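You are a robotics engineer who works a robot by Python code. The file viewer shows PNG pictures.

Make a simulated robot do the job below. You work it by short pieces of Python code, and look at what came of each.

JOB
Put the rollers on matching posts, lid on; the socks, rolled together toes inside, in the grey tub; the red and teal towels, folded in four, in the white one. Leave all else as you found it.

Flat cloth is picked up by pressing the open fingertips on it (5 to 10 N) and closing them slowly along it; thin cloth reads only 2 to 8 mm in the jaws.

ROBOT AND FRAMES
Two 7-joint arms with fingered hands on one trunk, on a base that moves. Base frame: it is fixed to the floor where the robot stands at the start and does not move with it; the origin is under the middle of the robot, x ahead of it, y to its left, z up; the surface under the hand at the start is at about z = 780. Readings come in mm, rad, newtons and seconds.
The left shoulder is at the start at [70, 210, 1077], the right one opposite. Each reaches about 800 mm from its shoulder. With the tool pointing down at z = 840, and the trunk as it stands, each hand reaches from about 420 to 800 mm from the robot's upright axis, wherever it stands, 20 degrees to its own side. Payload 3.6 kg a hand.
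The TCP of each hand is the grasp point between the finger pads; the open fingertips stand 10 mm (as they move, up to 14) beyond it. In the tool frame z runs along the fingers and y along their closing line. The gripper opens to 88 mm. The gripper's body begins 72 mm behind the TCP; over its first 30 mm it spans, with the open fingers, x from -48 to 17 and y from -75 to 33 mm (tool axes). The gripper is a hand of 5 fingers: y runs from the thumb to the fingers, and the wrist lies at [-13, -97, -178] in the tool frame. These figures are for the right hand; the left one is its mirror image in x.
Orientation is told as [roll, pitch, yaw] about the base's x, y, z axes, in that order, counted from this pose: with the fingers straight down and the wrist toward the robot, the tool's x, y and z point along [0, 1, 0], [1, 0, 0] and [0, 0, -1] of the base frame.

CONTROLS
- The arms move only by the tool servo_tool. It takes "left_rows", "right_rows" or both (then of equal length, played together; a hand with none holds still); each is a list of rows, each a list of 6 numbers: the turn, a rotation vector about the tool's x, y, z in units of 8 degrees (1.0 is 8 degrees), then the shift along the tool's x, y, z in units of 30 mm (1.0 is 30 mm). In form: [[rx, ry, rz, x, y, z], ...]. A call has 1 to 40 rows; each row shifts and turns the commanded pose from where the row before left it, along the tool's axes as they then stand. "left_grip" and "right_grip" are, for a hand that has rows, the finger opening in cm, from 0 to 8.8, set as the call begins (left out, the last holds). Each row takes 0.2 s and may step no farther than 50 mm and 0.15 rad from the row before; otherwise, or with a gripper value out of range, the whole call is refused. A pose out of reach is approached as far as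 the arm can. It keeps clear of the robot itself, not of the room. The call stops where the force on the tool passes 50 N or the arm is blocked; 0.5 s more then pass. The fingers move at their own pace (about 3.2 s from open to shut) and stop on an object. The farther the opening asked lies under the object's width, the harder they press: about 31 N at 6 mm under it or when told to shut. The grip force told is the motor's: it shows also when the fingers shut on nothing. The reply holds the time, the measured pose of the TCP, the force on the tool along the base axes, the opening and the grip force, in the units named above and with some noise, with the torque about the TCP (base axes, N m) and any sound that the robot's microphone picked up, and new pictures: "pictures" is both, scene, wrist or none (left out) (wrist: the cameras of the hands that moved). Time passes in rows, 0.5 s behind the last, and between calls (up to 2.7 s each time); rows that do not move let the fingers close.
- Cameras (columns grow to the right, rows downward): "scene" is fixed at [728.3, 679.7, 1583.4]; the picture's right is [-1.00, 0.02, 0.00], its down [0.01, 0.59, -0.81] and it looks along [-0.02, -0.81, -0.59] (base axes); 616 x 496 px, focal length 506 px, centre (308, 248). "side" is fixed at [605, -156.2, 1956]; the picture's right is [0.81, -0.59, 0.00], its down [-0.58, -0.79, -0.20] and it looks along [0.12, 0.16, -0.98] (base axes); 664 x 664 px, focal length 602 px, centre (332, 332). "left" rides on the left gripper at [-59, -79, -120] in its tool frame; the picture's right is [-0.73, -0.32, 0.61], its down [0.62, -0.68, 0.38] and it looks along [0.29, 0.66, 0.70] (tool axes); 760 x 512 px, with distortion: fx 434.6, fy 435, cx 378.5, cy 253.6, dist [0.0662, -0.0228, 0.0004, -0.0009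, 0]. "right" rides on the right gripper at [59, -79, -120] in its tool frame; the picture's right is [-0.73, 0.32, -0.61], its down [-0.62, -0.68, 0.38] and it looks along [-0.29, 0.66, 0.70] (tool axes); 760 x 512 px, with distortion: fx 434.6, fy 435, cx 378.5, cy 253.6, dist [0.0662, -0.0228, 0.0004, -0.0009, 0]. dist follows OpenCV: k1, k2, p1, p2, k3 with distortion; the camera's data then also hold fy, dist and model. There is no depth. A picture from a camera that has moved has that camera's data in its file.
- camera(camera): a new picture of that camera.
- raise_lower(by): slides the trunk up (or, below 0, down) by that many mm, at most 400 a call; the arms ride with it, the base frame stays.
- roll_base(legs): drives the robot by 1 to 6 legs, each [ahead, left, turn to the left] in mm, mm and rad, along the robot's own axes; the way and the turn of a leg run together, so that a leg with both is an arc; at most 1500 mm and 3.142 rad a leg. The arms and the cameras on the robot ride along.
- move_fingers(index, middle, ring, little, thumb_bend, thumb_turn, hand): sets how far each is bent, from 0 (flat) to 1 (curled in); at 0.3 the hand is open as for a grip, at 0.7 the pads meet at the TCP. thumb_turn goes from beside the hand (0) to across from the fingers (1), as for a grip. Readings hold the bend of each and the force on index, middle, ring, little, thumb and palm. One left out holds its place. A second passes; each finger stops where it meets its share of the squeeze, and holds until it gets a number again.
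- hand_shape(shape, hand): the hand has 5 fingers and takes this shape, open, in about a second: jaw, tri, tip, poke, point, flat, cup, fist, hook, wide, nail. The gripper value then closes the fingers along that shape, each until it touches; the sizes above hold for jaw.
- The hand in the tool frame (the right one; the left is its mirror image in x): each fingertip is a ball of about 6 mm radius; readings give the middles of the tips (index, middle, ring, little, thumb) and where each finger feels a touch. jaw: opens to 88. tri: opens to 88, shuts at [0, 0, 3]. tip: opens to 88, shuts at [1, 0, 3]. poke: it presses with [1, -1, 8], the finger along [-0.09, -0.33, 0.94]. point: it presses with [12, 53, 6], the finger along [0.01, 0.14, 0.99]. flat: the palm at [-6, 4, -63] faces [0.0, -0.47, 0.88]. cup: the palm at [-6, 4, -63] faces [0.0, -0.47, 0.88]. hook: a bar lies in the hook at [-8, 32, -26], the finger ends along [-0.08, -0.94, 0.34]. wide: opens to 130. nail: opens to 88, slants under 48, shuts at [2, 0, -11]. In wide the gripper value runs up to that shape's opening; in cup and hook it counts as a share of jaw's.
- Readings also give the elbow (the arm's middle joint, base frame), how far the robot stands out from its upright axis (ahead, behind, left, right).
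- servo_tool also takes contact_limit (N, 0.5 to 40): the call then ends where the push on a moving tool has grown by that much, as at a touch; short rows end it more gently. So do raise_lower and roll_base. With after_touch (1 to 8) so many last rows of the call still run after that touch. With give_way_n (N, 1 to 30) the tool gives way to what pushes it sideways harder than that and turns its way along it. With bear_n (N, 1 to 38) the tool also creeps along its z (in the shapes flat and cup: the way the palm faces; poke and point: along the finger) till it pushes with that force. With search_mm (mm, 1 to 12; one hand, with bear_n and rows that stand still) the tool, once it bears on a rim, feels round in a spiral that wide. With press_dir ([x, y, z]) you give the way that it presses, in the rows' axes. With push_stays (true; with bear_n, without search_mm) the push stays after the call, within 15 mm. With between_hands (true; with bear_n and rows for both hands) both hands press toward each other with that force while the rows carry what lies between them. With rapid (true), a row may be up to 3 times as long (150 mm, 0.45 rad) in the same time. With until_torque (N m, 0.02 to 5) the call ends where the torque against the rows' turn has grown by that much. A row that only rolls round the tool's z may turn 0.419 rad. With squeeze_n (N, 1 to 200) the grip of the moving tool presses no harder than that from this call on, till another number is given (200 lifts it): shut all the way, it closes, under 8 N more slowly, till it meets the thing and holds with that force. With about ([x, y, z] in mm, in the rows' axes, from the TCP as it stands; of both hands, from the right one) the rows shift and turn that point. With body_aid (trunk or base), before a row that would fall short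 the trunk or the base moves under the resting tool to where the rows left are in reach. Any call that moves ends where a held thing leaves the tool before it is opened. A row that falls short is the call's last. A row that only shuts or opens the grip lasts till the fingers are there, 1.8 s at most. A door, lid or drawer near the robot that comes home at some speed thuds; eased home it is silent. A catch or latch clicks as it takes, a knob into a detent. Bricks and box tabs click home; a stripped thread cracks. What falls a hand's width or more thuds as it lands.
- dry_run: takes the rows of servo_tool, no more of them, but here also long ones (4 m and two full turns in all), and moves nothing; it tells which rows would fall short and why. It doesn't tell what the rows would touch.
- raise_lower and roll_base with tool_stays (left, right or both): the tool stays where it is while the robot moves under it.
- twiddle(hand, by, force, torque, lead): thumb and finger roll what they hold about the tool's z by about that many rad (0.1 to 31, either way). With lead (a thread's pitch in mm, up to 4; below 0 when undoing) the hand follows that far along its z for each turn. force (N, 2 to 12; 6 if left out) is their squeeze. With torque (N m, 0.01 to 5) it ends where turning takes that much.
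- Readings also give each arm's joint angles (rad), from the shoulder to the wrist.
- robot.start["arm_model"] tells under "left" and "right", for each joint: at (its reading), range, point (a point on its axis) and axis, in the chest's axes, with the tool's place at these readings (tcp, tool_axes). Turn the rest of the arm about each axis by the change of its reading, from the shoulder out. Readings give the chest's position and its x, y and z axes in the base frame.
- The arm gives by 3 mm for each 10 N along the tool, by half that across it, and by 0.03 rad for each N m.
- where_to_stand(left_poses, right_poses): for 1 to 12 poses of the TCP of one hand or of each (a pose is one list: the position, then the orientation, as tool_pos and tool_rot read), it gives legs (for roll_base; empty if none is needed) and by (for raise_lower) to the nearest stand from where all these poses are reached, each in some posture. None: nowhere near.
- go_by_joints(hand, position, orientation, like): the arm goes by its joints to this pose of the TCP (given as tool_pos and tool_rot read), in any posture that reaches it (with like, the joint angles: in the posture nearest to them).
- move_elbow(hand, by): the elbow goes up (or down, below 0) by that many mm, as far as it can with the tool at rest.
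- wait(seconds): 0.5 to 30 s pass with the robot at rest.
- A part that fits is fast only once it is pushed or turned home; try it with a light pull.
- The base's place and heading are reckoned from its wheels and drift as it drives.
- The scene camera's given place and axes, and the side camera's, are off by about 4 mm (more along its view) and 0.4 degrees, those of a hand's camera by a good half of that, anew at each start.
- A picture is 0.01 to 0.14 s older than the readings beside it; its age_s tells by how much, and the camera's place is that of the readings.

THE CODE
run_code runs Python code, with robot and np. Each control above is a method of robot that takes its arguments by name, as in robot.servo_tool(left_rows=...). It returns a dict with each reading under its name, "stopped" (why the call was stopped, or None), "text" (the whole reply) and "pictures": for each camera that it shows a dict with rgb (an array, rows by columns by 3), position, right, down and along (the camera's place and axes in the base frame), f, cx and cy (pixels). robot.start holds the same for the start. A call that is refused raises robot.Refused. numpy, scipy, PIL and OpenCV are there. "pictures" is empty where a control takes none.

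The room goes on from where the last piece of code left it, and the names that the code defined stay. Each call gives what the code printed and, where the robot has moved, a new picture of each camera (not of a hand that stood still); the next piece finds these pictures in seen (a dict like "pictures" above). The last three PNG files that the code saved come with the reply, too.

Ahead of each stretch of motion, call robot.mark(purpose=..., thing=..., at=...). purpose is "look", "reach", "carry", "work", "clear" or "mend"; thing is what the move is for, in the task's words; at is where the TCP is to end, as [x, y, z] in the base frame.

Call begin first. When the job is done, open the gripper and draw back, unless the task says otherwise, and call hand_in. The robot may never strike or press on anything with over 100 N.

Request:
begin()

```text
The code runs in /workdir/runs/start0.
clock: 0.0
left_tool_pos: [525.5, 172.8, 1274.9]
left_tool_rot: [0.002, 0.002, 0.0]
left_ft_force: [0.0, 0.0, 0.0]
left_moment: [0.0, 0.0, 0.0]
left_opening: 87.8
left_grip_force: 0.1
left_shape: jaw
left_bend: [0.3, 0.3, 0.3, 0.3, 0.3, 0.97]
left_finger forces: [0.0, 0.0, 0.0, 0.1, 0.1, 0.1]
left_fingertips: [[-4.9, 48.9, 2.4], [9.2, 49.9, 3.3], [22.9, 50.4, 0.0], [36.1, 47.6, -15.9], [0.1, -49.9, 1.3]]
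left_joint angles: [2.813, 0.394, -2.384, 1.251, 2.288, -1.3, 0.524]
left_elbow: [184.0, 310.0, 1345.0]
right_tool_pos: [472.2, -314.4, 1309.1]
right_tool_rot: [0.0, 0.0, -0.002]
right_ft_force: [0.0, 0.0, 0.0]
right_moment: [0.0, 0.0, 0.0]
right_opening: 87.8
right_grip_force: 0.1
right_shape: jaw
right_bend: [0.3, 0.3, 0.3, 0.3, 0.3, 0.97]
right_finger forces: [0.0, 0.0, 0.0, 0.1, 0.0, 0.0]
right_fingertips: [[4.8, 49.0, 2.1], [-8.9, 49.9, 2.7], [-23.1, 49.6, 0.2], [-36.1, 47.3, -16.2], [0.2, -50.2, 0.4]]
right_joint angles: [-0.12, 2.55, 0.543, 1.222, -0.792, 1.41, -2.923]
right_elbow: [126.0, -369.0, 1335.0]
trunk travel left (down, up): [-613.0, 327.0]
robot x, y, heading: [-2.6, -0.8, -0.002]
stands out: [590.0, 270.0, 390.0, 440.0]
chest position: [2.3, -0.5, 1076.8]
chest axes: [[1.0, 0.0, -0.0021], [0.0, 1.0, 0.0004], [0.0021, -0.0004, 1.0]]
at 0 s; pictures: scene, right, left, side
```

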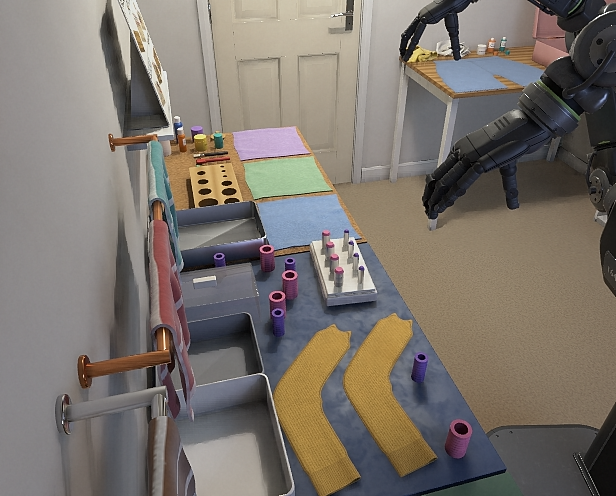

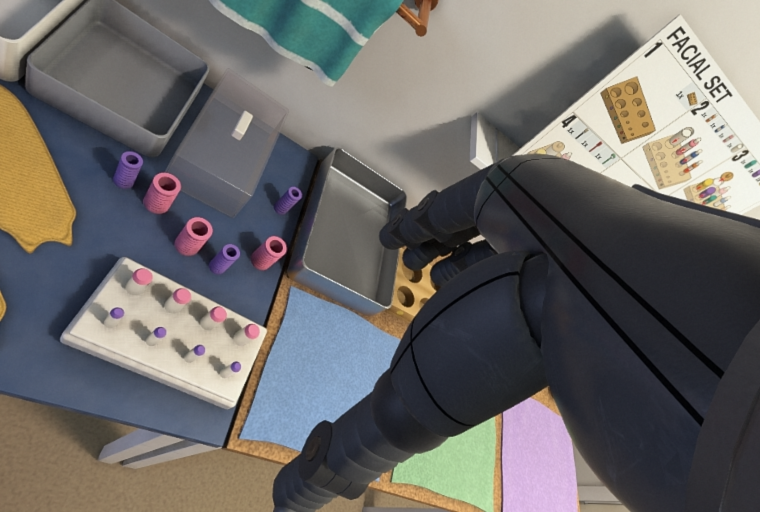

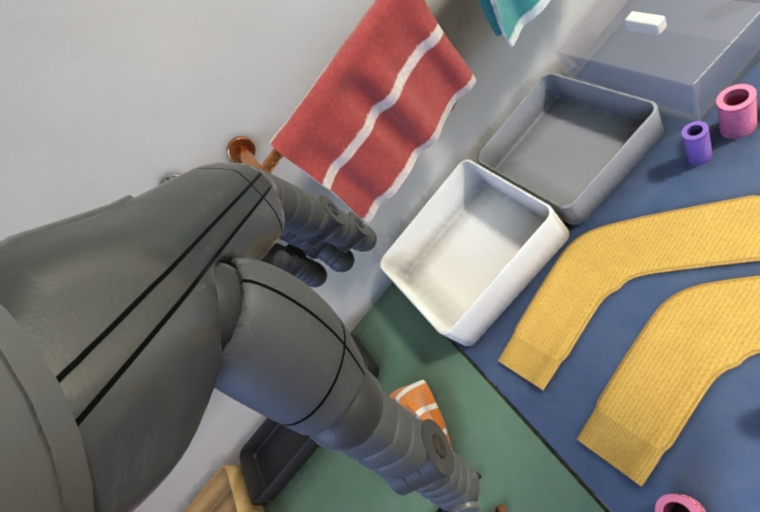

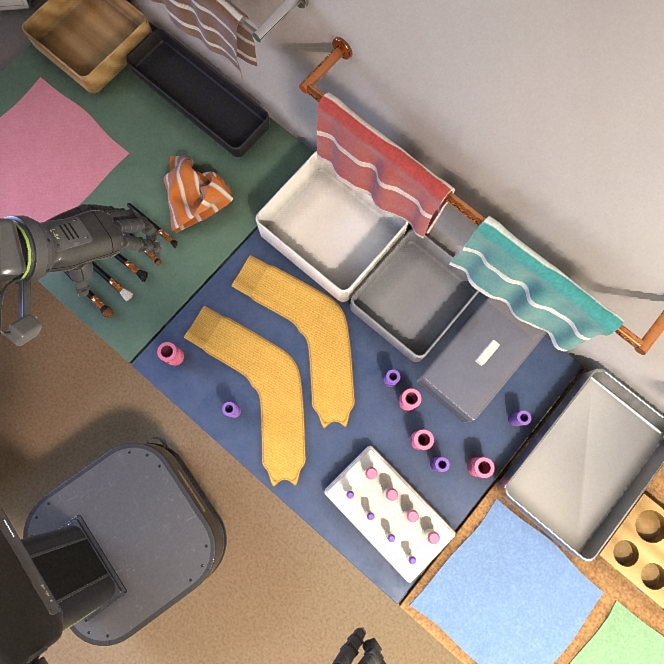

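```python
import numpy as np, cv2, json
from PIL import Image
print(robot.start.keys())
for k,v in robot.start['pictures'].items():
    print(k, {kk:(vv if kk!='rgb' else vv.shape) for kk,vv in v.items()})
print(robot.start['arm_model'])
P0=robot.start['pictures']
def crop(pic,x0,y0,x1,y1,s=4,name='c.png',grid=20):
    im=pic['rgb'] if isinstance(pic,dict) else pic
    c=np.ascontiguousarray(im[y0:y1,x0:x1]).astype(np.uint8)
    c=cv2.resize(c,None,fx=s,fy=s,interpolation=cv2.INTER_CUBIC)
    if grid:
        for x in range((x0//grid+1)*grid,x1,grid):
            X=int((x-x0+0.5)*s); cv2.line(c,(X,0),(X,8),(255,255,0),1); cv2.putText(c,str(x),(X-12,20),cv2.FONT_HERSHEY_SIMPLEX,0.38,(255,255,0),1)
        for y in range((y0//grid+1)*grid,y1,grid):
            Y=int((y-y0+0.5)*s); cv2.line(c,(0,Y),(8,Y),(255,255,0),1); cv2.putText(c,str(y),(10,Y+4),cv2.FONT_HERSHEY_SIMPLEX,0.38,(255,255,0),1)
    Image.fromarray(c).save(name)
crop(P0['side'],310,330,560,600,4,'a.png')
crop(P0['scene'],160,200,400,350,5,'b.png')
crop(P0['right'],40,60,340,420,3,'c.png')
```

```text
dict_keys(['stopped', 'text', 'clock', 'left_tool_pos', 'left_tool_rot', 'left_ft_force', 'left_moment', 'left_opening', 'left_grip_force', 'left_shape', 'left_bend', 'left_finger forces', 'left_fingertips', 'left_joint angles', 'left_elbow', 'right_tool_pos', 'right_tool_rot', 'right_ft_force', 'right_moment', 'right_opening', 'right_grip_force', 'right_shape', 'right_bend', 'right_finger forces', 'right_fingertips', 'right_joint angles', 'right_elbow', 'trunk travel left (down, up)', 'robot x, y, heading', 'stands out', 'chest position', 'chest axes', 'pictures', 'arm_model'])
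scene {'position': array([ 728.3,  679.7, 1583.4]), 'right': array([-0.9998,  0.0191,  0.    ]), 'down': array([ 0.0112,  0.5871, -0.8094]), 'along': array([-0.0154, -0.8093, -0.5872]), 'f': 505.5, 'cx': 308.0, 'cy': 248.0, 'age_s': 0.097, 'rgb': (496, 616, 3)}
right {'position': array([ 392.4, -255.3, 1429.6]), 'right': array([ 0.3212, -0.7268,  0.6072]), 'down': array([-0.6831, -0.6219, -0.3829]), 'along': array([ 0.6559, -0.2917, -0.6962]), 'f': 434.6, 'cx': 378.5, 'cy': 253.6, 'fy': 435.0, 'dist': array([ 0.0662, -0.0228,  0.0004, -0.0009,  0.    ]), 'model': 'radial', 'age_s': 0.032, 'rgb': (512, 760, 3)}
left {'position': array([ 446.3,  113.6, 1395. ]), 'right': array([-0.3241, -0.7256, -0.6071]), 'down': array([-0.6811,  0.6244, -0.3826]), 'along': array([ 0.6566,  0.2895, -0.6965]), 'f': 434.6, 'cx': 378.5, 'cy': 253.6, 'fy': 435.0, 'dist': array([ 0.0662, -0.0228,  0.0004, -0.0009,  0.    ]), 'model': 'radial', 'age_s': 0.025, 'rgb': (512, 760, 3)}
side {'position': array([ 605. , -156.2, 1956. ]), 'right': array([ 0.8081, -0.589 ,  0.    ]), 'down': array([-0.5771, -0.7917, -0.2007]), 'along': array([ 0.1182,  0.1621, -0.9797]), 'f': 601.5, 'cx': 332.0, 'cy': 332.0, 'age_s': 0.119, 'rgb': (664, 664, 3)}
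{'left': {'at': [2.8133, 0.39427, -2.38395, 1.25088, 2.289, -1.30044, 0.52325], 'range': [[-1.15192, 2.96706], [-0.40143, 2.56563], [-2.56563, 2.56563], [0.03491, 2.51327], [-2.86234, 2.86234], [-1.41372, 1.41372], [-3.00197, 3.00197]], 'point': [[67.8, 142.8, 0.2], [67.8, 210.8, 0.2], [95.0, 246.1, 80.7], [181.0, 310.2, 269.0], [259.1, 281.8, 320.1], [422.8, 186.4, 377.9], [456.0, 186.4, 334.1]], 'axis': [[0.0, -1.0, 0.0004], [-0.9473, 0.0001, 0.3204], [-0.2959, -0.3844, -0.8745], [0.5616, 0.6705, -0.4848], [-0.8265, 0.4815, -0.2916], [-0.3981, -0.8662, -0.3019], [-0.6042, -0.0001, 0.7968]], 'slides': [False, False, False, False, False, False, False], 'tcp': [520.2, 173.8, 200.4], 'tool_axes': [[-0.0001, 1.0, 0.0], [1.0, 0.0001, 0.003], [0.003, 0.0, -1.0]]}, 'right': {'at': [-0.1206, 2.5508, 0.54315, 1.22156, -0.7922, 1.41092, -2.92273], 'range': [[-1.15192, 2.96706], [-0.40143, 2.56563], [-2.56563, 2.56563], [0.03491, 2.51327], [-2.86234, 2.86234], [-1.41372, 1.41372], [-3.00197, 3.00197]], 'point': [[67.8, -141.9, 0.3], [67.8, -209.8, 0.4], [76.8, -261.1, 76.3], [123.6, -368.1, 258.8], [198.0, -367.8, 322.0], [369.2, -325.6, 412.2], [402.4, -325.7, 368.4]], 'axis': [[0.0, -1.0, 0.0004], [-0.993, 0.0001, 0.1182], [0.0982, -0.5567, 0.8249], [-0.4569, 0.7112, 0.5343], [0.8643, 0.2129, 0.4557], [-0.1712, 0.9764, -0.1316], [0.6045, -0.0014, -0.7966]], 'slides': [False, False, False, False, False, False, False], 'tcp': [466.7, -313.3, 234.7], 'tool_axes': [[0.0019, 1.0, -0.0003], [1.0, -0.0019, 0.0033], [0.0033, -0.0003, -1.0]]}}
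at 0 s; pictures: a.png, b.png, c.png
```

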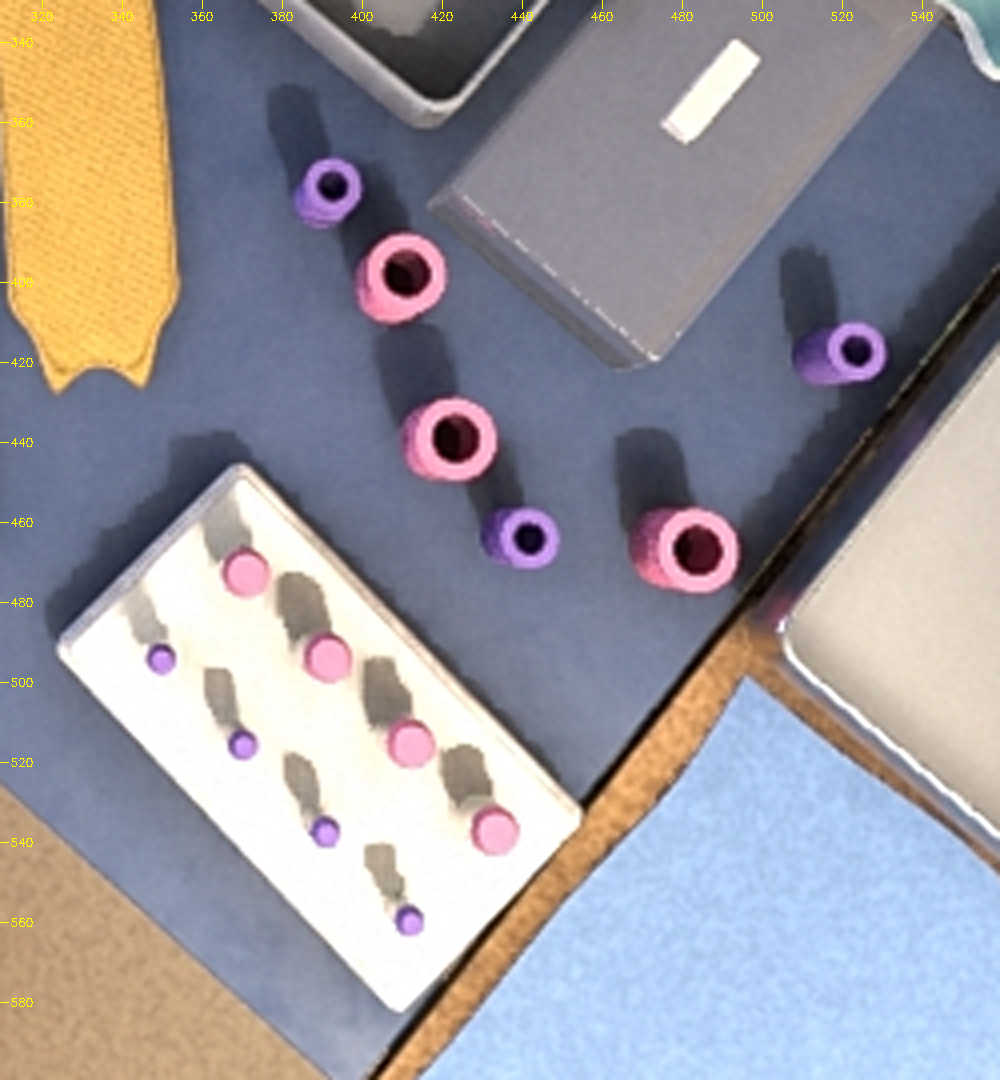

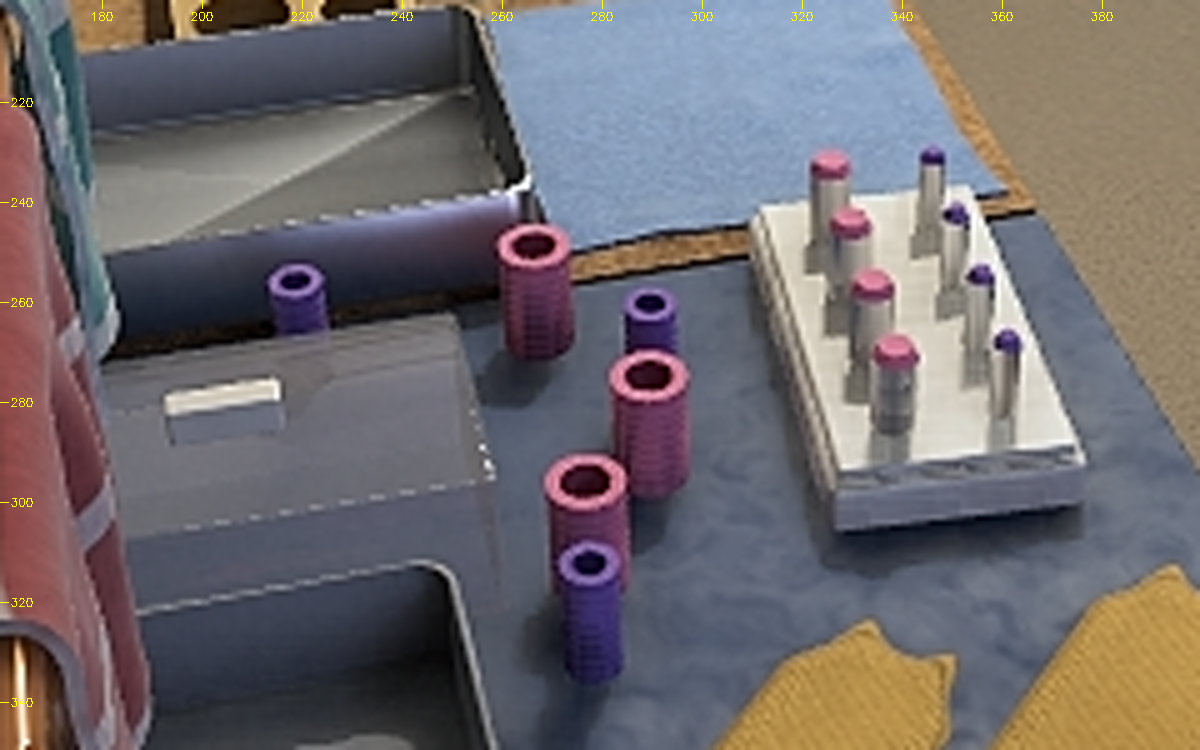

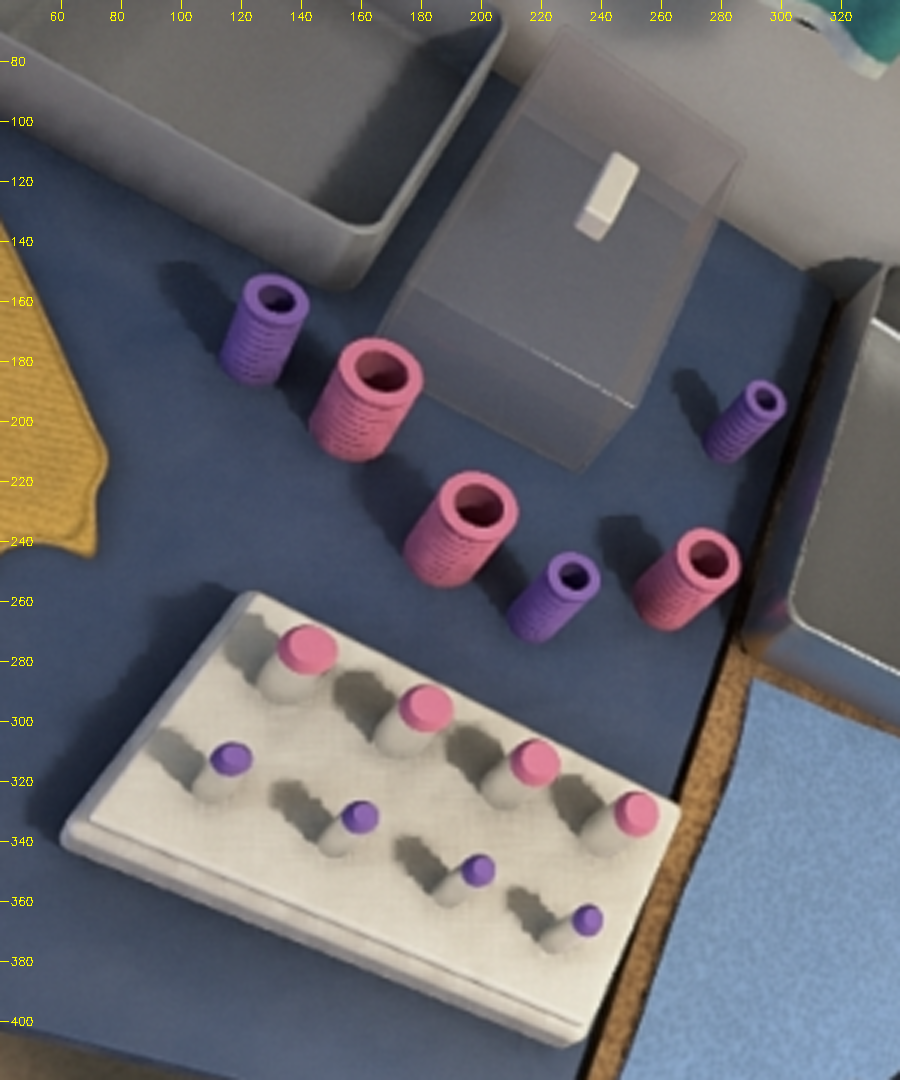

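```python
from scipy.spatial.transform import Rotation as Rot
from scipy.optimize import least_squares
np.set_printoptions(precision=1,suppress=True,linewidth=160)
def camR(p):
    M=np.array([p['right'],p['down'],p['along']],float)
    u,s,vt=np.linalg.svd(M); return u@vt
def proj(p,X):
    X=np.atleast_2d(np.array(X,float)); c=(X-np.array(p['position']))@camR(p).T
    x=c[:,0]/c[:,2]; y=c[:,1]/c[:,2]
    if 'dist' in p:
        k1,k2,p1,p2,k3=p['dist']; r2=x*x+y*y; d=1+k1*r2+k2*r2**2+k3*r2**3
        x,y=x*d+2*p1*x*y+p2*(r2+2*x*x), y*d+p1*(r2+2*y*y)+2*p2*x*y
    return np.stack([p['f']*x+p['cx'],p.get('fy',p['f'])*y+p['cy']],1)
def ray(p,uv):
    x=(uv[0]-p['cx'])/p['f']; y=(uv[1]-p['cy'])/p.get('fy',p['f'])
    if 'dist' in p:
        k1,k2,p1,p2,k3=p['dist']; x0,y0=x,y
        for i in range(20):
            r2=x*x+y*y; d=1+k1*r2+k2*r2**2+k3*r2**3
            x,y=(x0-2*p1*x*y-p2*(r2+2*x*x))/d,(y0-p1*(r2+2*y*y)-2*p2*x*y)/d
    d=camR(p).T@np.array([x,y,1.]); return np.array(p['position'],float),d/np.linalg.norm(d)
def onz(p,uv,z):
    o,d=ray(p,uv); return o+d*(z-o[2])/d[2]
def tri(obs):
    A=np.zeros((3,3)); b=np.zeros(3)
    for p,uv in obs:
        o,d=ray(p,uv); M=np.eye(3)-np.outer(d,d); A+=M; b+=M@o
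    X=np.linalg.solve(A,b)
    return X,[ (proj(p,X)[0]-np.array(uv)).round(1) for p,uv in obs]
crop(P0['side'],140,170,440,500,3,'a.png')
crop(P0['scene'],160,300,520,496,3,'b.png')
crop(P0['side'],280,20,664,400,3,'c.png')
```

```text
at 0 s; pictures: a.png, b.png, c.png
```

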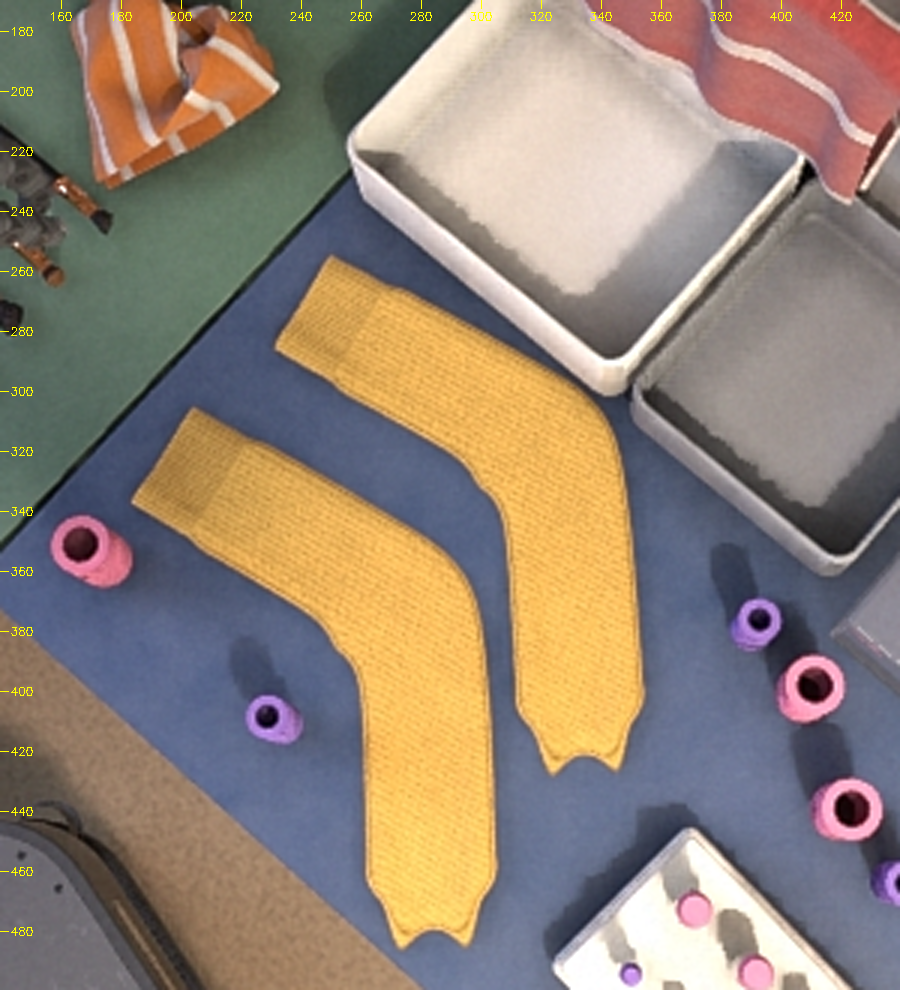

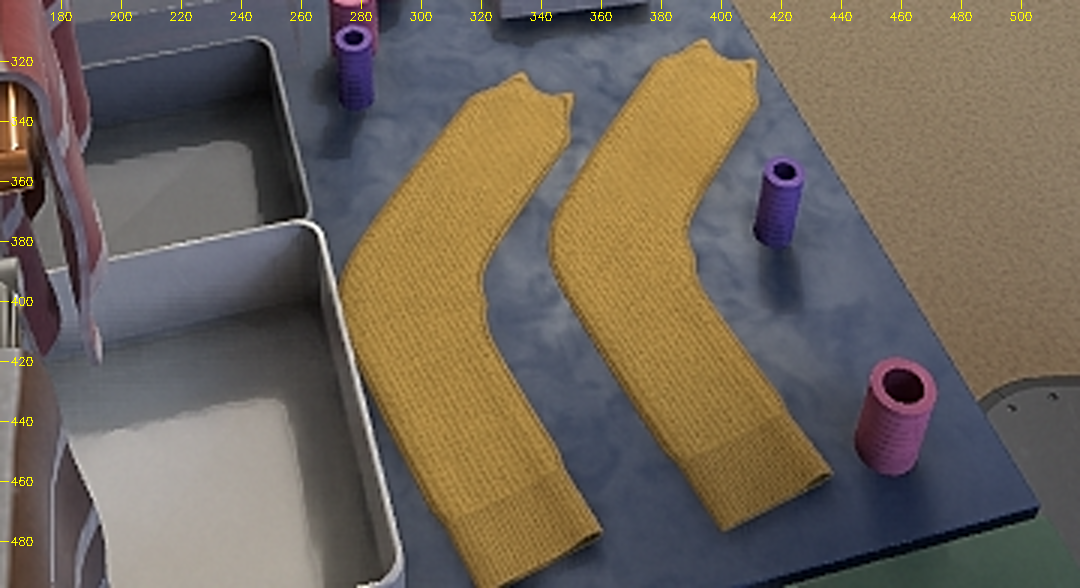

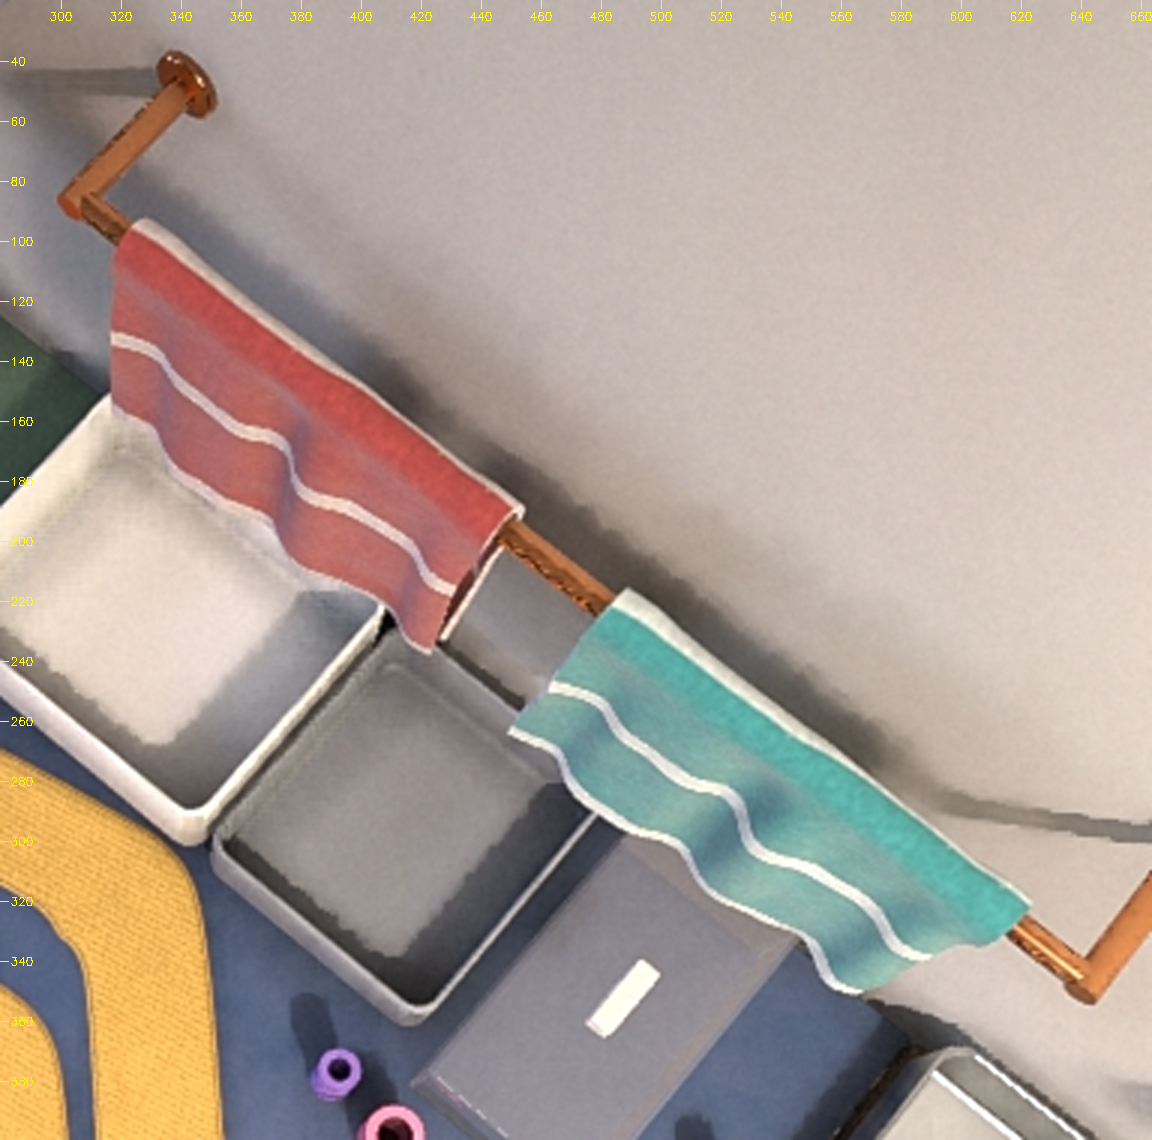

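```python
def px(x0,y0,s): return lambda X,Y:(x0+X/s-0.5,y0+Y/s-0.5)
sa=px(310,330,4); sb=px(160,200,5); rc=px(40,60,3); sa2=px(140,170,3); sb2=px(160,300,3); sc2=px(280,20,3)
F={
'V1':dict(side=sa(333,186),scene=sb(589,563),right=rc(276,298),left=(695.5,129)),
'K1':dict(side=sa(406,273),scene=sb(586,481),right=rc(381,373),left=(737,97)),
'K2':dict(side=sa(456,439),scene=sb(649,374),right=rc(479,505)),
'V2':dict(side=sa(529,538),scene=sb(650,302),right=rc(573,575)),
'K3':dict(side=sa(698,549),scene=sb(534,244),right=rc(708,558)),
'V3':dict(side=sa(856,351),scene=sb(296,280),right=rc(765,400)),
'K4':dict(side=sa2(81,545),scene=sb2(903,385)),
'V4':dict(side=sa2(267,716),scene=sb2(784,171)),
'PK1':dict(side=sa(246,572),scene=sb(895,347),right=rc(309,648)),
'PK2':dict(side=sa(328,657),scene=sb(872,281),right=rc(427,707)),
'PK3':dict(side=sa(411,743),scene=sb(850,219),right=rc(536,762)),
'PK4':dict(side=sa(495,830),scene=sb(830,161),right=rc(637,813)),
'PV1':dict(side=sa(161,659),scene=sb(1007,339),right=rc(232,758)),
'PV2':dict(side=sa(243,745),scene=sb(980,272),right=rc(361,816)),
'PV3':dict(side=sa(325,832),scene=sb(955,212),right=rc(479,869)),
'PV4':dict(side=sa(409,920),scene=sb(932,154),right=rc(588,919)),
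'knob':dict(side=sa(711,90),scene=sb(223,392),right=rc(612,188),left=(646,18)),
'sAc1':dict(side=sa2(192,407),scene=sb2(724,531),left=(578,439)),
'sAc2':dict(side=sa2(132,501),scene=sb2(832,477),left=(641,486)),
'sBc2':dict(side=sa2(275,348),scene=sb2(603,536),left=(543,390)),
'sBt1':dict(side=sa2(552,774),scene=sb2(574,93),right=(30,252)),
'sBt2':dict(side=sa2(620,771),scene=sb2(524,72),right=(71,245)),
'sAt1':dict(side=sa2(401,949),scene=sb2(756,60)),
'sAt2':dict(side=sa2(469,947),scene=sb2(705,39)),
}
for k,o in F.items():
    X,e=tri([(P0[c],uv) for c,uv in o.items()]); print(k,X,e)
crop(P0['left'],250,0,760,400,2,'a.png')
crop(P0['scene'],50,110,290,496,3,'b.png')
crop(P0['right'],0,0,460,260,2,'c.png')
```

```text
V1 [ 778.7 -104.8  844.5] [array([-1.5,  0.1]), array([-0.2,  1.3]), array([ 1.8, -1.3]), array([ 2.6, -1.8])]
K1 [ 781.5 -157.1  843.3] [array([-1.5,  0.4]), array([-0.1,  1.6]), array([ 1.5, -1.5]), array([ 2.9, -2.8])]
K2 [ 753.7 -230.7  846.3] [array([-1.2,  0.5]), array([0.2, 0.7]), array([ 2.4, -1. ])]
V2 [ 753.5 -284.7  846.8] [array([-1.1,  0.5]), array([0.3, 0.7]), array([ 2.4, -1.1])]
K3 [ 811.8 -333.3  846.5] [array([-1.2,  0.5]), array([0.2, 0.8]), array([ 2.2, -1. ])]
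V3 [ 926.4 -307.2  845.5] [array([-1.1,  0.5]), array([0.1, 0.8]), array([ 1.8, -0.7])]
K4 [466.3 180.  848.1] [array([-0.5,  0.2]), array([-0.6, -0. ])]
V4 [500.9  23.8 848.5] [array([-0.3,  0.1]), array([-0.4, -0. ])]
PK1 [ 640.5 -221.1  867.8] [array([-1. ,  0.9]), array([0.5, 0.8]), array([ 3.1, -2. ])]
PK2 [ 647.8 -271.1  867.7] [array([-1.1,  0.9]), array([0.6, 0.9]), array([ 3., -2.])]
PK3 [ 655.2 -321.2  867.7] [array([-1. ,  0.9]), array([0.7, 0.9]), array([ 3. , -2.1])]
PK4 [ 662.5 -371.1  867.9] [array([-1. ,  0.9]), array([0.7, 1. ]), array([ 2.9, -2.2])]
PV1 [ 588.5 -228.7  866.1] [array([-1. ,  0.7]), array([0.5, 0.7]), array([ 3.2, -2. ])]
PV2 [ 595.9 -278.8  866.9] [array([-1. ,  0.7]), array([0.6, 0.7]), array([ 3.2, -2.1])]
PV3 [ 603.3 -328.5  866.6] [array([-0.8,  0.6]), array([0.7, 0.7]), array([ 2.9, -2. ])]
PV4 [ 610.5 -378.3  867.2] [array([-0.8,  0.6]), array([0.7, 0.8]), array([ 2.8, -2. ])]
knob [ 937.6 -172.3  883.2] [array([-1.4, -0. ]), array([0. , 1.8]), array([ 1.3, -1. ]), array([ 2.2, -3.1])]
sAc1 [568.4 231.9 792.8] [array([-1.1,  0.3]), array([-0.6,  0.3]), array([-0. , -1.4])]
sAc2 [502.1 202.2 794.3] [array([-1., -0.]), array([-0.2,  0.3]), array([ 0.5, -1.7])]
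sBc2 [635.3 233.9 793.1] [array([-1.5,  0.1]), array([-0.8,  0.4]), array([ 0.7, -1.6])]
sBt1 [ 619.9 -104.8  789.2] [array([-1. ,  0.9]), array([-0. ,  0.5]), array([ 2.1, -1.4])]
sBt2 [ 655.4 -128.3  787.9] [array([-1.5,  0.9]), array([-0.3,  0.5]), array([ 2.6, -1.2])]
sAt1 [ 481.9 -136.6  790.5] [array([-0.3,  0.1]), array([-0.2, -0. ])]
sAt2 [ 516.6 -160.6  789.9] [array([-0.5,  0.2]), array([-0.4, -0. ])]
at 0 s; pictures: a.png, b.png, c.png
```

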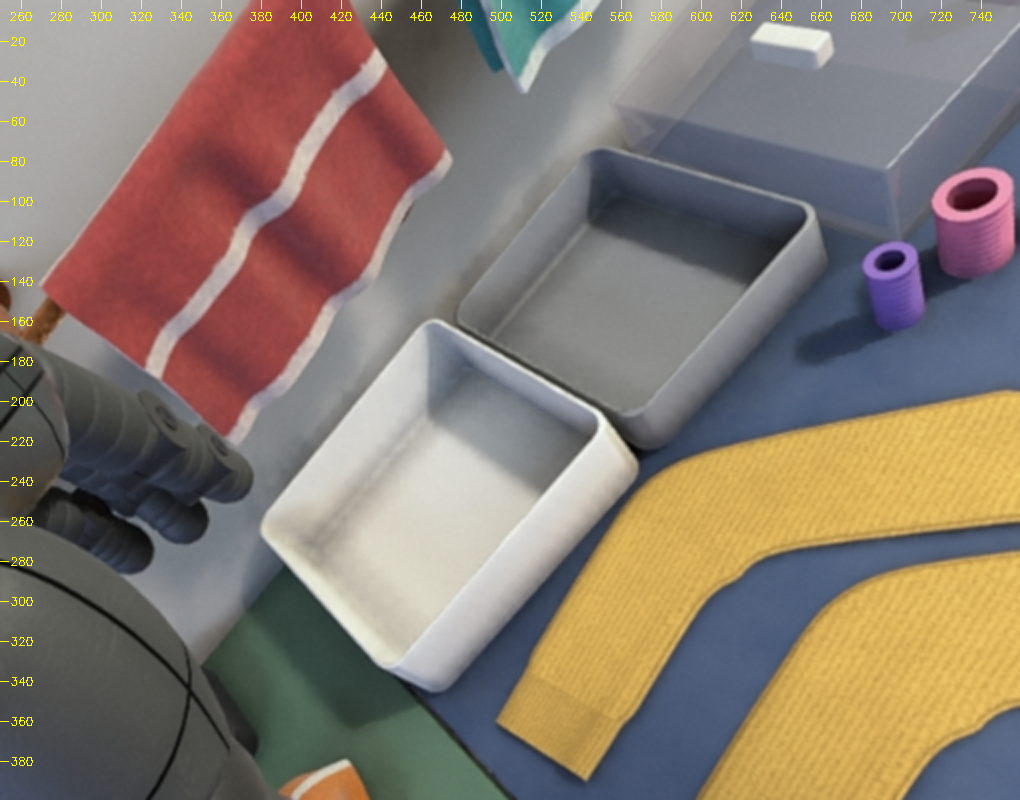

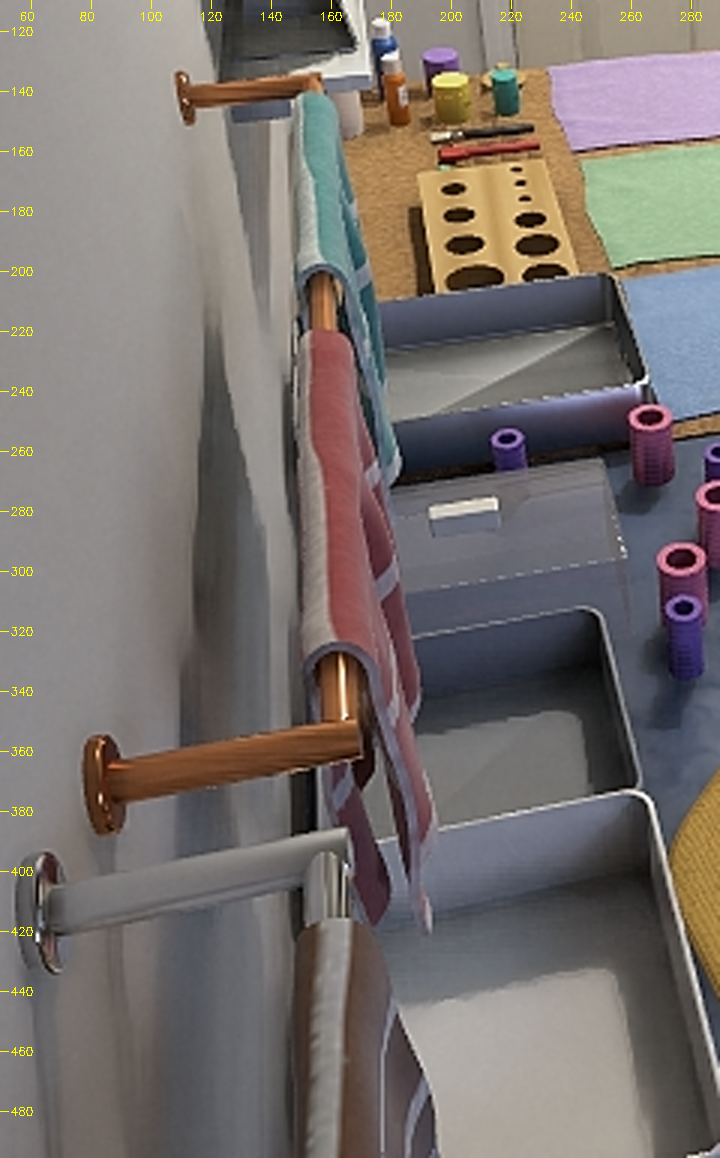

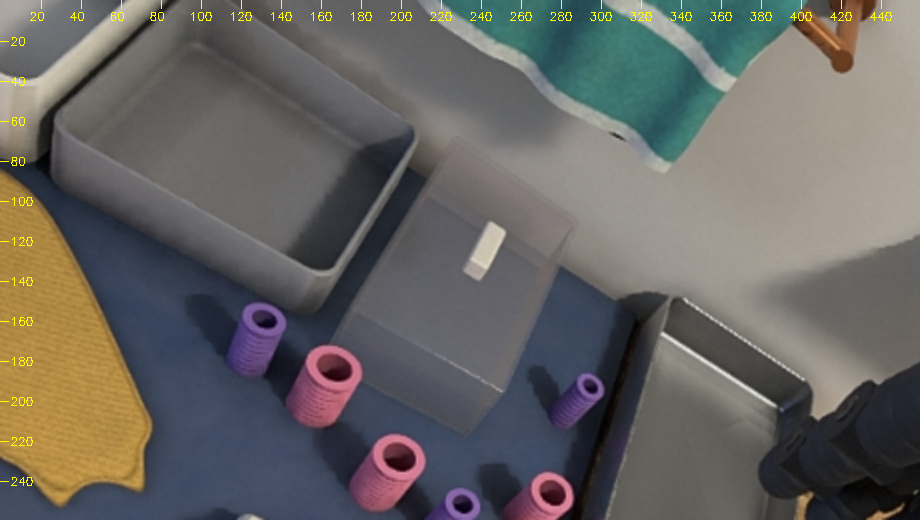

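```python
la=px(250,0,2); sb3=px(50,110,3); rc2=px(0,0,2)
F.update({
'redBL':dict(side=sc2(113,414),scene=sb3(428,932),left=la(236,446)),   # red front bottom, +y
'redBR':dict(side=sc2(431,655),scene=sb3(415,716),left=la(452,160)),
'tealBR':dict(side=sc2(856,994),scene=sb3(398,472),right=rc2(668,171)),
'railL':dict(side=sc2(72,205),scene=sb3(358,738)),
'railR':dict(side=sc2(1083,990),scene=sb3(320,84),right=rc2(842,62)),
'wallL':dict(side=sc2(186,84),scene=sb3(103,784),left=(242,150)),
'tealBL':dict(side=sc2(509,732),left=la(525,93)),
'tblFL':dict(side=(132,362),scene=sb2(1038,509)),
'tblFR':dict(side=(401,603),scene=sb(1036,212),right=(224,444)),
})
for k,o in F.items():
    if k[0] in 'rtw':
        X,e=tri([(P0[c],uv) for c,uv in o.items()]); print(k,X,e)
def adj(p,d):
    q=dict(p); R=Rot.from_rotvec(d[3:6]).as_matrix(); M=camR(p)
    M2=R@M
    q['right'],q['down'],q['along']=M2; q['position']=np.array(p['position'])+M.T@d[:3]
    return q
names=['side','scene','right','left']
sig={'side':[4,4,6]+[np.radians(.4)]*3,'scene':[4,4,6]+[np.radians(.4)]*3,'right':[2.2,2.2,3]+[np.radians(.22)]*3,'left':[2.2,2.2,3]+[np.radians(.22)]*3}
keys=[k for k in F if k not in('knob','wallL','redBL','redBR','tealBR','tealBL','railL','railR')]
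X0=np.array([tri([(P0[c],uv) for c,uv in F[k].items()])[0] for k in keys])
def res(v):
    D={n:v[6*i:6*i+6]*np.array(sig[n]) for i,n in enumerate(names)}
    C={n:adj(P0[n],D[n]) for n in names}; X=v[24:].reshape(-1,3); r=list(v[:24])
    for k,x in zip(keys,X):
        w=0.35 if k[0] in 'VKP' else 1.0
        for c,uv in F[k].items(): r+=list((proj(C[c],x)[0]-np.array(uv))/(w if c!='left' else 1))
    zi=[i for i,k in enumerate(keys) if k[0] in 'VK']; r+=list((X[zi,2]-X[zi,2].mean())/0.5)
    zi=[i for i,k in enumerate(keys) if k[:2]=='PK']; r+=list((X[zi,2]-X[zi,2].mean())/0.5)
    return np.array(r)
s=least_squares(res,np.r_[np.zeros(24),X0.ravel()],loss='soft_l1',f_scale=2)
D={n:s.x[6*i:6*i+6]*np.array(sig[n]) for i,n in enumerate(names)}
print(s.x[:24].reshape(4,6), s.cost)
C0={n:adj(P0[n],D[n]) for n in names}
W={}
for k,o in F.items():
    X,e=tri([(C0[c],uv) for c,uv in o.items()]); W[k]=X; print(k,X,e)
```

```text
redBL [ 876.7  267.6 1002. ] [array([-2.7, -0.3]), array([-1.6,  0.9]), array([ 1.8, -2.7])]
redBR [946.1  55.9 960.2] [array([-4.8, -0.3]), array([-13.7, -18.2]), array([ 5.7, 23.9])]
tealBR [1024.4 -232.5  934.9] [array([-10.3,  -5.3]), array([-16.3, -22.2]), array([-21.5,  19. ])]
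railL [ 878.4  295.3 1161.6] [array([-2.2,  2. ]), array([-3.8, -0.8])]
railR [1018.4 -285.9 1162.2] [array([-2., -0.]), array([-0.4,  0.6]), array([ 2.3, -0.1])]
wallL [ 962.9  317.6 1161.6] [array([-2.7,  1.5]), array([-3.1,  0.9]), array([ 0.5, -2.3])]
tealBL [949.9 -15.9 992.2] [array([-0.1, -1.1]), array([ 1.5, -0.5])]
tblFL [391.9 219.9 789.4] [array([-1. ,  0.3]), array([-1.2, -0.1])]
tblFR [ 547.1 -441.4  786.1] [array([-2.3,  0.8]), array([-0.1,  0.6]), array([ 3.5, -2.1])]
[[ 0.1  0.1  0.2  0.1  0.4  0.1]
 [ 0.1 -0.5 -0.7  1.3 -0.  -0.7]
 [ 0.  -0.3  0.8  0.4  0.2  0.2]
 [ 0.2  0.3 -0.5  0.2 -0.4 -0.3]] 10.83989787395744
V1 [ 779.2 -104.4  838. ] [array([-0.1, -0.1]), array([-0.2, -0.2]), array([0.1, 0. ]), array([0.1, 0.4])]
K1 [ 781.9 -156.9  836.9] [array([-0.1,  0.2]), array([-0.1,  0.1]), array([-0.1, -0.1]), array([ 0. , -0.2])]
K2 [ 754.5 -229.9  838.1] [array([-0.1, -0.1]), array([-0.1, -0.1]), array([-0. ,  0.2])]
V2 [ 754.3 -284.2  838.3] [array([-0. , -0.2]), array([-0. , -0.1]), array([-0. ,  0.2])]
K3 [ 812.8 -333.1  838.3] [array([-0.2, -0. ]), array([-0.2, -0.1]), array([-0. ,  0.1])]
V3 [ 927.7 -306.7  838.1] [array([-0., -0.]), array([-0., -0.]), array([-0. ,  0.1])]
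K4 [463.1 183.7 837.5] [array([ 0., -0.]), array([0.1, 0. ])]
V4 [498.   26.3 837.5] [array([ 0.2, -0.1]), array([0.2, 0. ])]
PK1 [ 640.7 -220.3  859. ] [array([0. , 0.1]), array([0.1, 0.1]), array([ 0.1, -0.2])]
PK2 [ 648.  -270.7  858.7] [array([-0. ,  0.1]), array([0.1, 0.1]), array([ 0.2, -0.2])]
PK3 [ 655.5 -321.2  858.5] [array([0. , 0.2]), array([0.1, 0.1]), array([ 0.2, -0.3])]
PK4 [ 662.8 -371.5  858.5] [array([0. , 0.2]), array([0.1, 0.1]), array([ 0.2, -0.4])]
PV1 [ 588.3 -228.   856.7] [array([ 0. , -0.1]), array([ 0., -0.]), array([-0. ,  0.1])]
PV2 [ 595.8 -278.5  857.3] [array([ 0.1, -0.1]), array([0.1, 0. ]), array([ 0.1, -0. ])]
PV3 [ 603.2 -328.7  856.7] [array([ 0.2, -0.1]), array([ 0.1, -0. ]), array([-0.1,  0.1])]
PV4 [ 610.5 -379.   857.1] [array([ 0.2, -0. ]), array([ 0.1, -0. ]), array([-0.2,  0. ])]
knob [ 938.3 -172.2  877.9] [array([ 0.1, -0.1]), array([0.3, 0.4]), array([ 0.1, -0.2]), array([ 0.2, -0.7])]
sAc1 [566.9 235.3 781.7] [array([0.1, 0.2]), array([-0.1, -0.1]), array([-0.4,  0.2])]
sAc2 [499.6 205.3 782.3] [array([0.1, 0. ]), array([0.2, 0. ]), array([-0.1, -0. ])]
sBc2 [634.7 237.2 782.6] [array([-0.2, -0.1]), array([-0.3, -0. ]), array([ 0.3, -0. ])]
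sBt1 [ 620.  -103.1  779.5] [array([0.1, 0. ]), array([-0.3, -0.1]), array([-0.9,  0.3])]
sBt2 [ 655.7 -126.7  778.4] [array([-0.4,  0.1]), array([-0.5, -0.2]), array([-0.3,  0.3])]
sAt1 [ 478.7 -135.4  777.2] [array([ 0.1, -0.1]), array([0.1, 0. ])]
sAt2 [ 513.8 -159.7  776.7] [array([-0.1,  0. ]), array([-0.1, -0. ])]
redBL [877.4 269.9 997.4] [array([-1.2, -0.9]), array([-0.4,  0.3]), array([ 1.6, -1.3])]
redBR [946.8  57.2 955.4] [array([-3.5, -0.6]), array([-12.9, -19. ]), array([ 4.8, 25.9])]
tealBR [1025.5 -231.4  929.3] [array([-9.2, -5.9]), array([-16.3, -22.8]), array([-23.2,  19.4])]
railL [ 878.2  297.7 1158.6] [array([-1.3,  1.2]), array([-2.3, -0.5])]
railR [1018.2 -285.3 1158.4] [array([-1.3,  0. ]), array([-0.5, -0.1]), array([0.7, 0.4])]
wallL [ 963.4  319.1 1159.3] [array([-1.2,  0.6]), array([-1.2,  0.6]), array([ 0.2, -1.2])]
tealBL [945.9 -15.6 993.4] [array([-0.1, -0.7]), array([ 0.9, -0.3])]
tblFL [387.6 224.2 777.1] [array([-0.3,  0.1]), array([-0.4, -0. ])]
tblFR [ 546.5 -443.4  772.9] [array([-1.2,  0.2]), array([-0.7, -0. ]), array([0.5, 0.2])]
at 0 s; pictures: none, as the robot has not moved
```

```python
def fixed(p,n):
    q=adj(p,D[n]); return q
def ortho(p,z,x0,x1,y0,y1,s=1.0,name='o.png',grid=50,ret=False):
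    # up = +x, left = +y
    xs=np.arange(x1,x0,-1/s); ys=np.arange(y1,y0,-1/s)
    YY,XX=np.meshgrid(ys,xs); uv=proj(p,np.stack([XX.ravel(),YY.ravel(),np.full(XX.size,z)],1)).astype(np.float32)
    im=cv2.remap(np.ascontiguousarray(p['rgb']).astype(np.uint8),uv[:,0].reshape(XX.shape),uv[:,1].reshape(XX.shape),cv2.INTER_CUBIC)
    if ret: return im
    ov=im.copy()
    if grid:
        for x in range(int(np.ceil(x0/grid))*grid,int(x1),grid):
            Y=int((x1-x)*s); cv2.line(ov,(0,Y),(im.shape[1],Y),(255,255,255),1)
        for y in range(int(np.ceil(y0/grid))*grid,int(y1),grid):
            X=int((y1-y)*s); cv2.line(ov,(X,0),(X,im.shape[0]),(255,255,255),1)
        im=cv2.addWeighted(im,0.75,ov,0.25,0)
        for x in range(int(np.ceil(x0/grid))*grid,int(x1),grid):
            Y=int((x1-x)*s); cv2.putText(im,str(x),(2,Y-2),cv2.FONT_HERSHEY_SIMPLEX,0.4,(255,255,0),1)
        for y in range(int(np.ceil(y0/grid))*grid,int(y1),grid):
            X=int((y1-y)*s); cv2.putText(im,str(y),(X-12,12),cv2.FONT_HERSHEY_SIMPLEX,0.4,(255,255,0),1)
    if name: Image.fromarray(im).save(name)
    return im
_=ortho(C0['side'],779,200,1200,-650,700,1.0,'a.png')
crop(P0['side'],0,0,332,380,3,'b.png')
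```

```text
at 0 s; pictures: a.png, b.png
```

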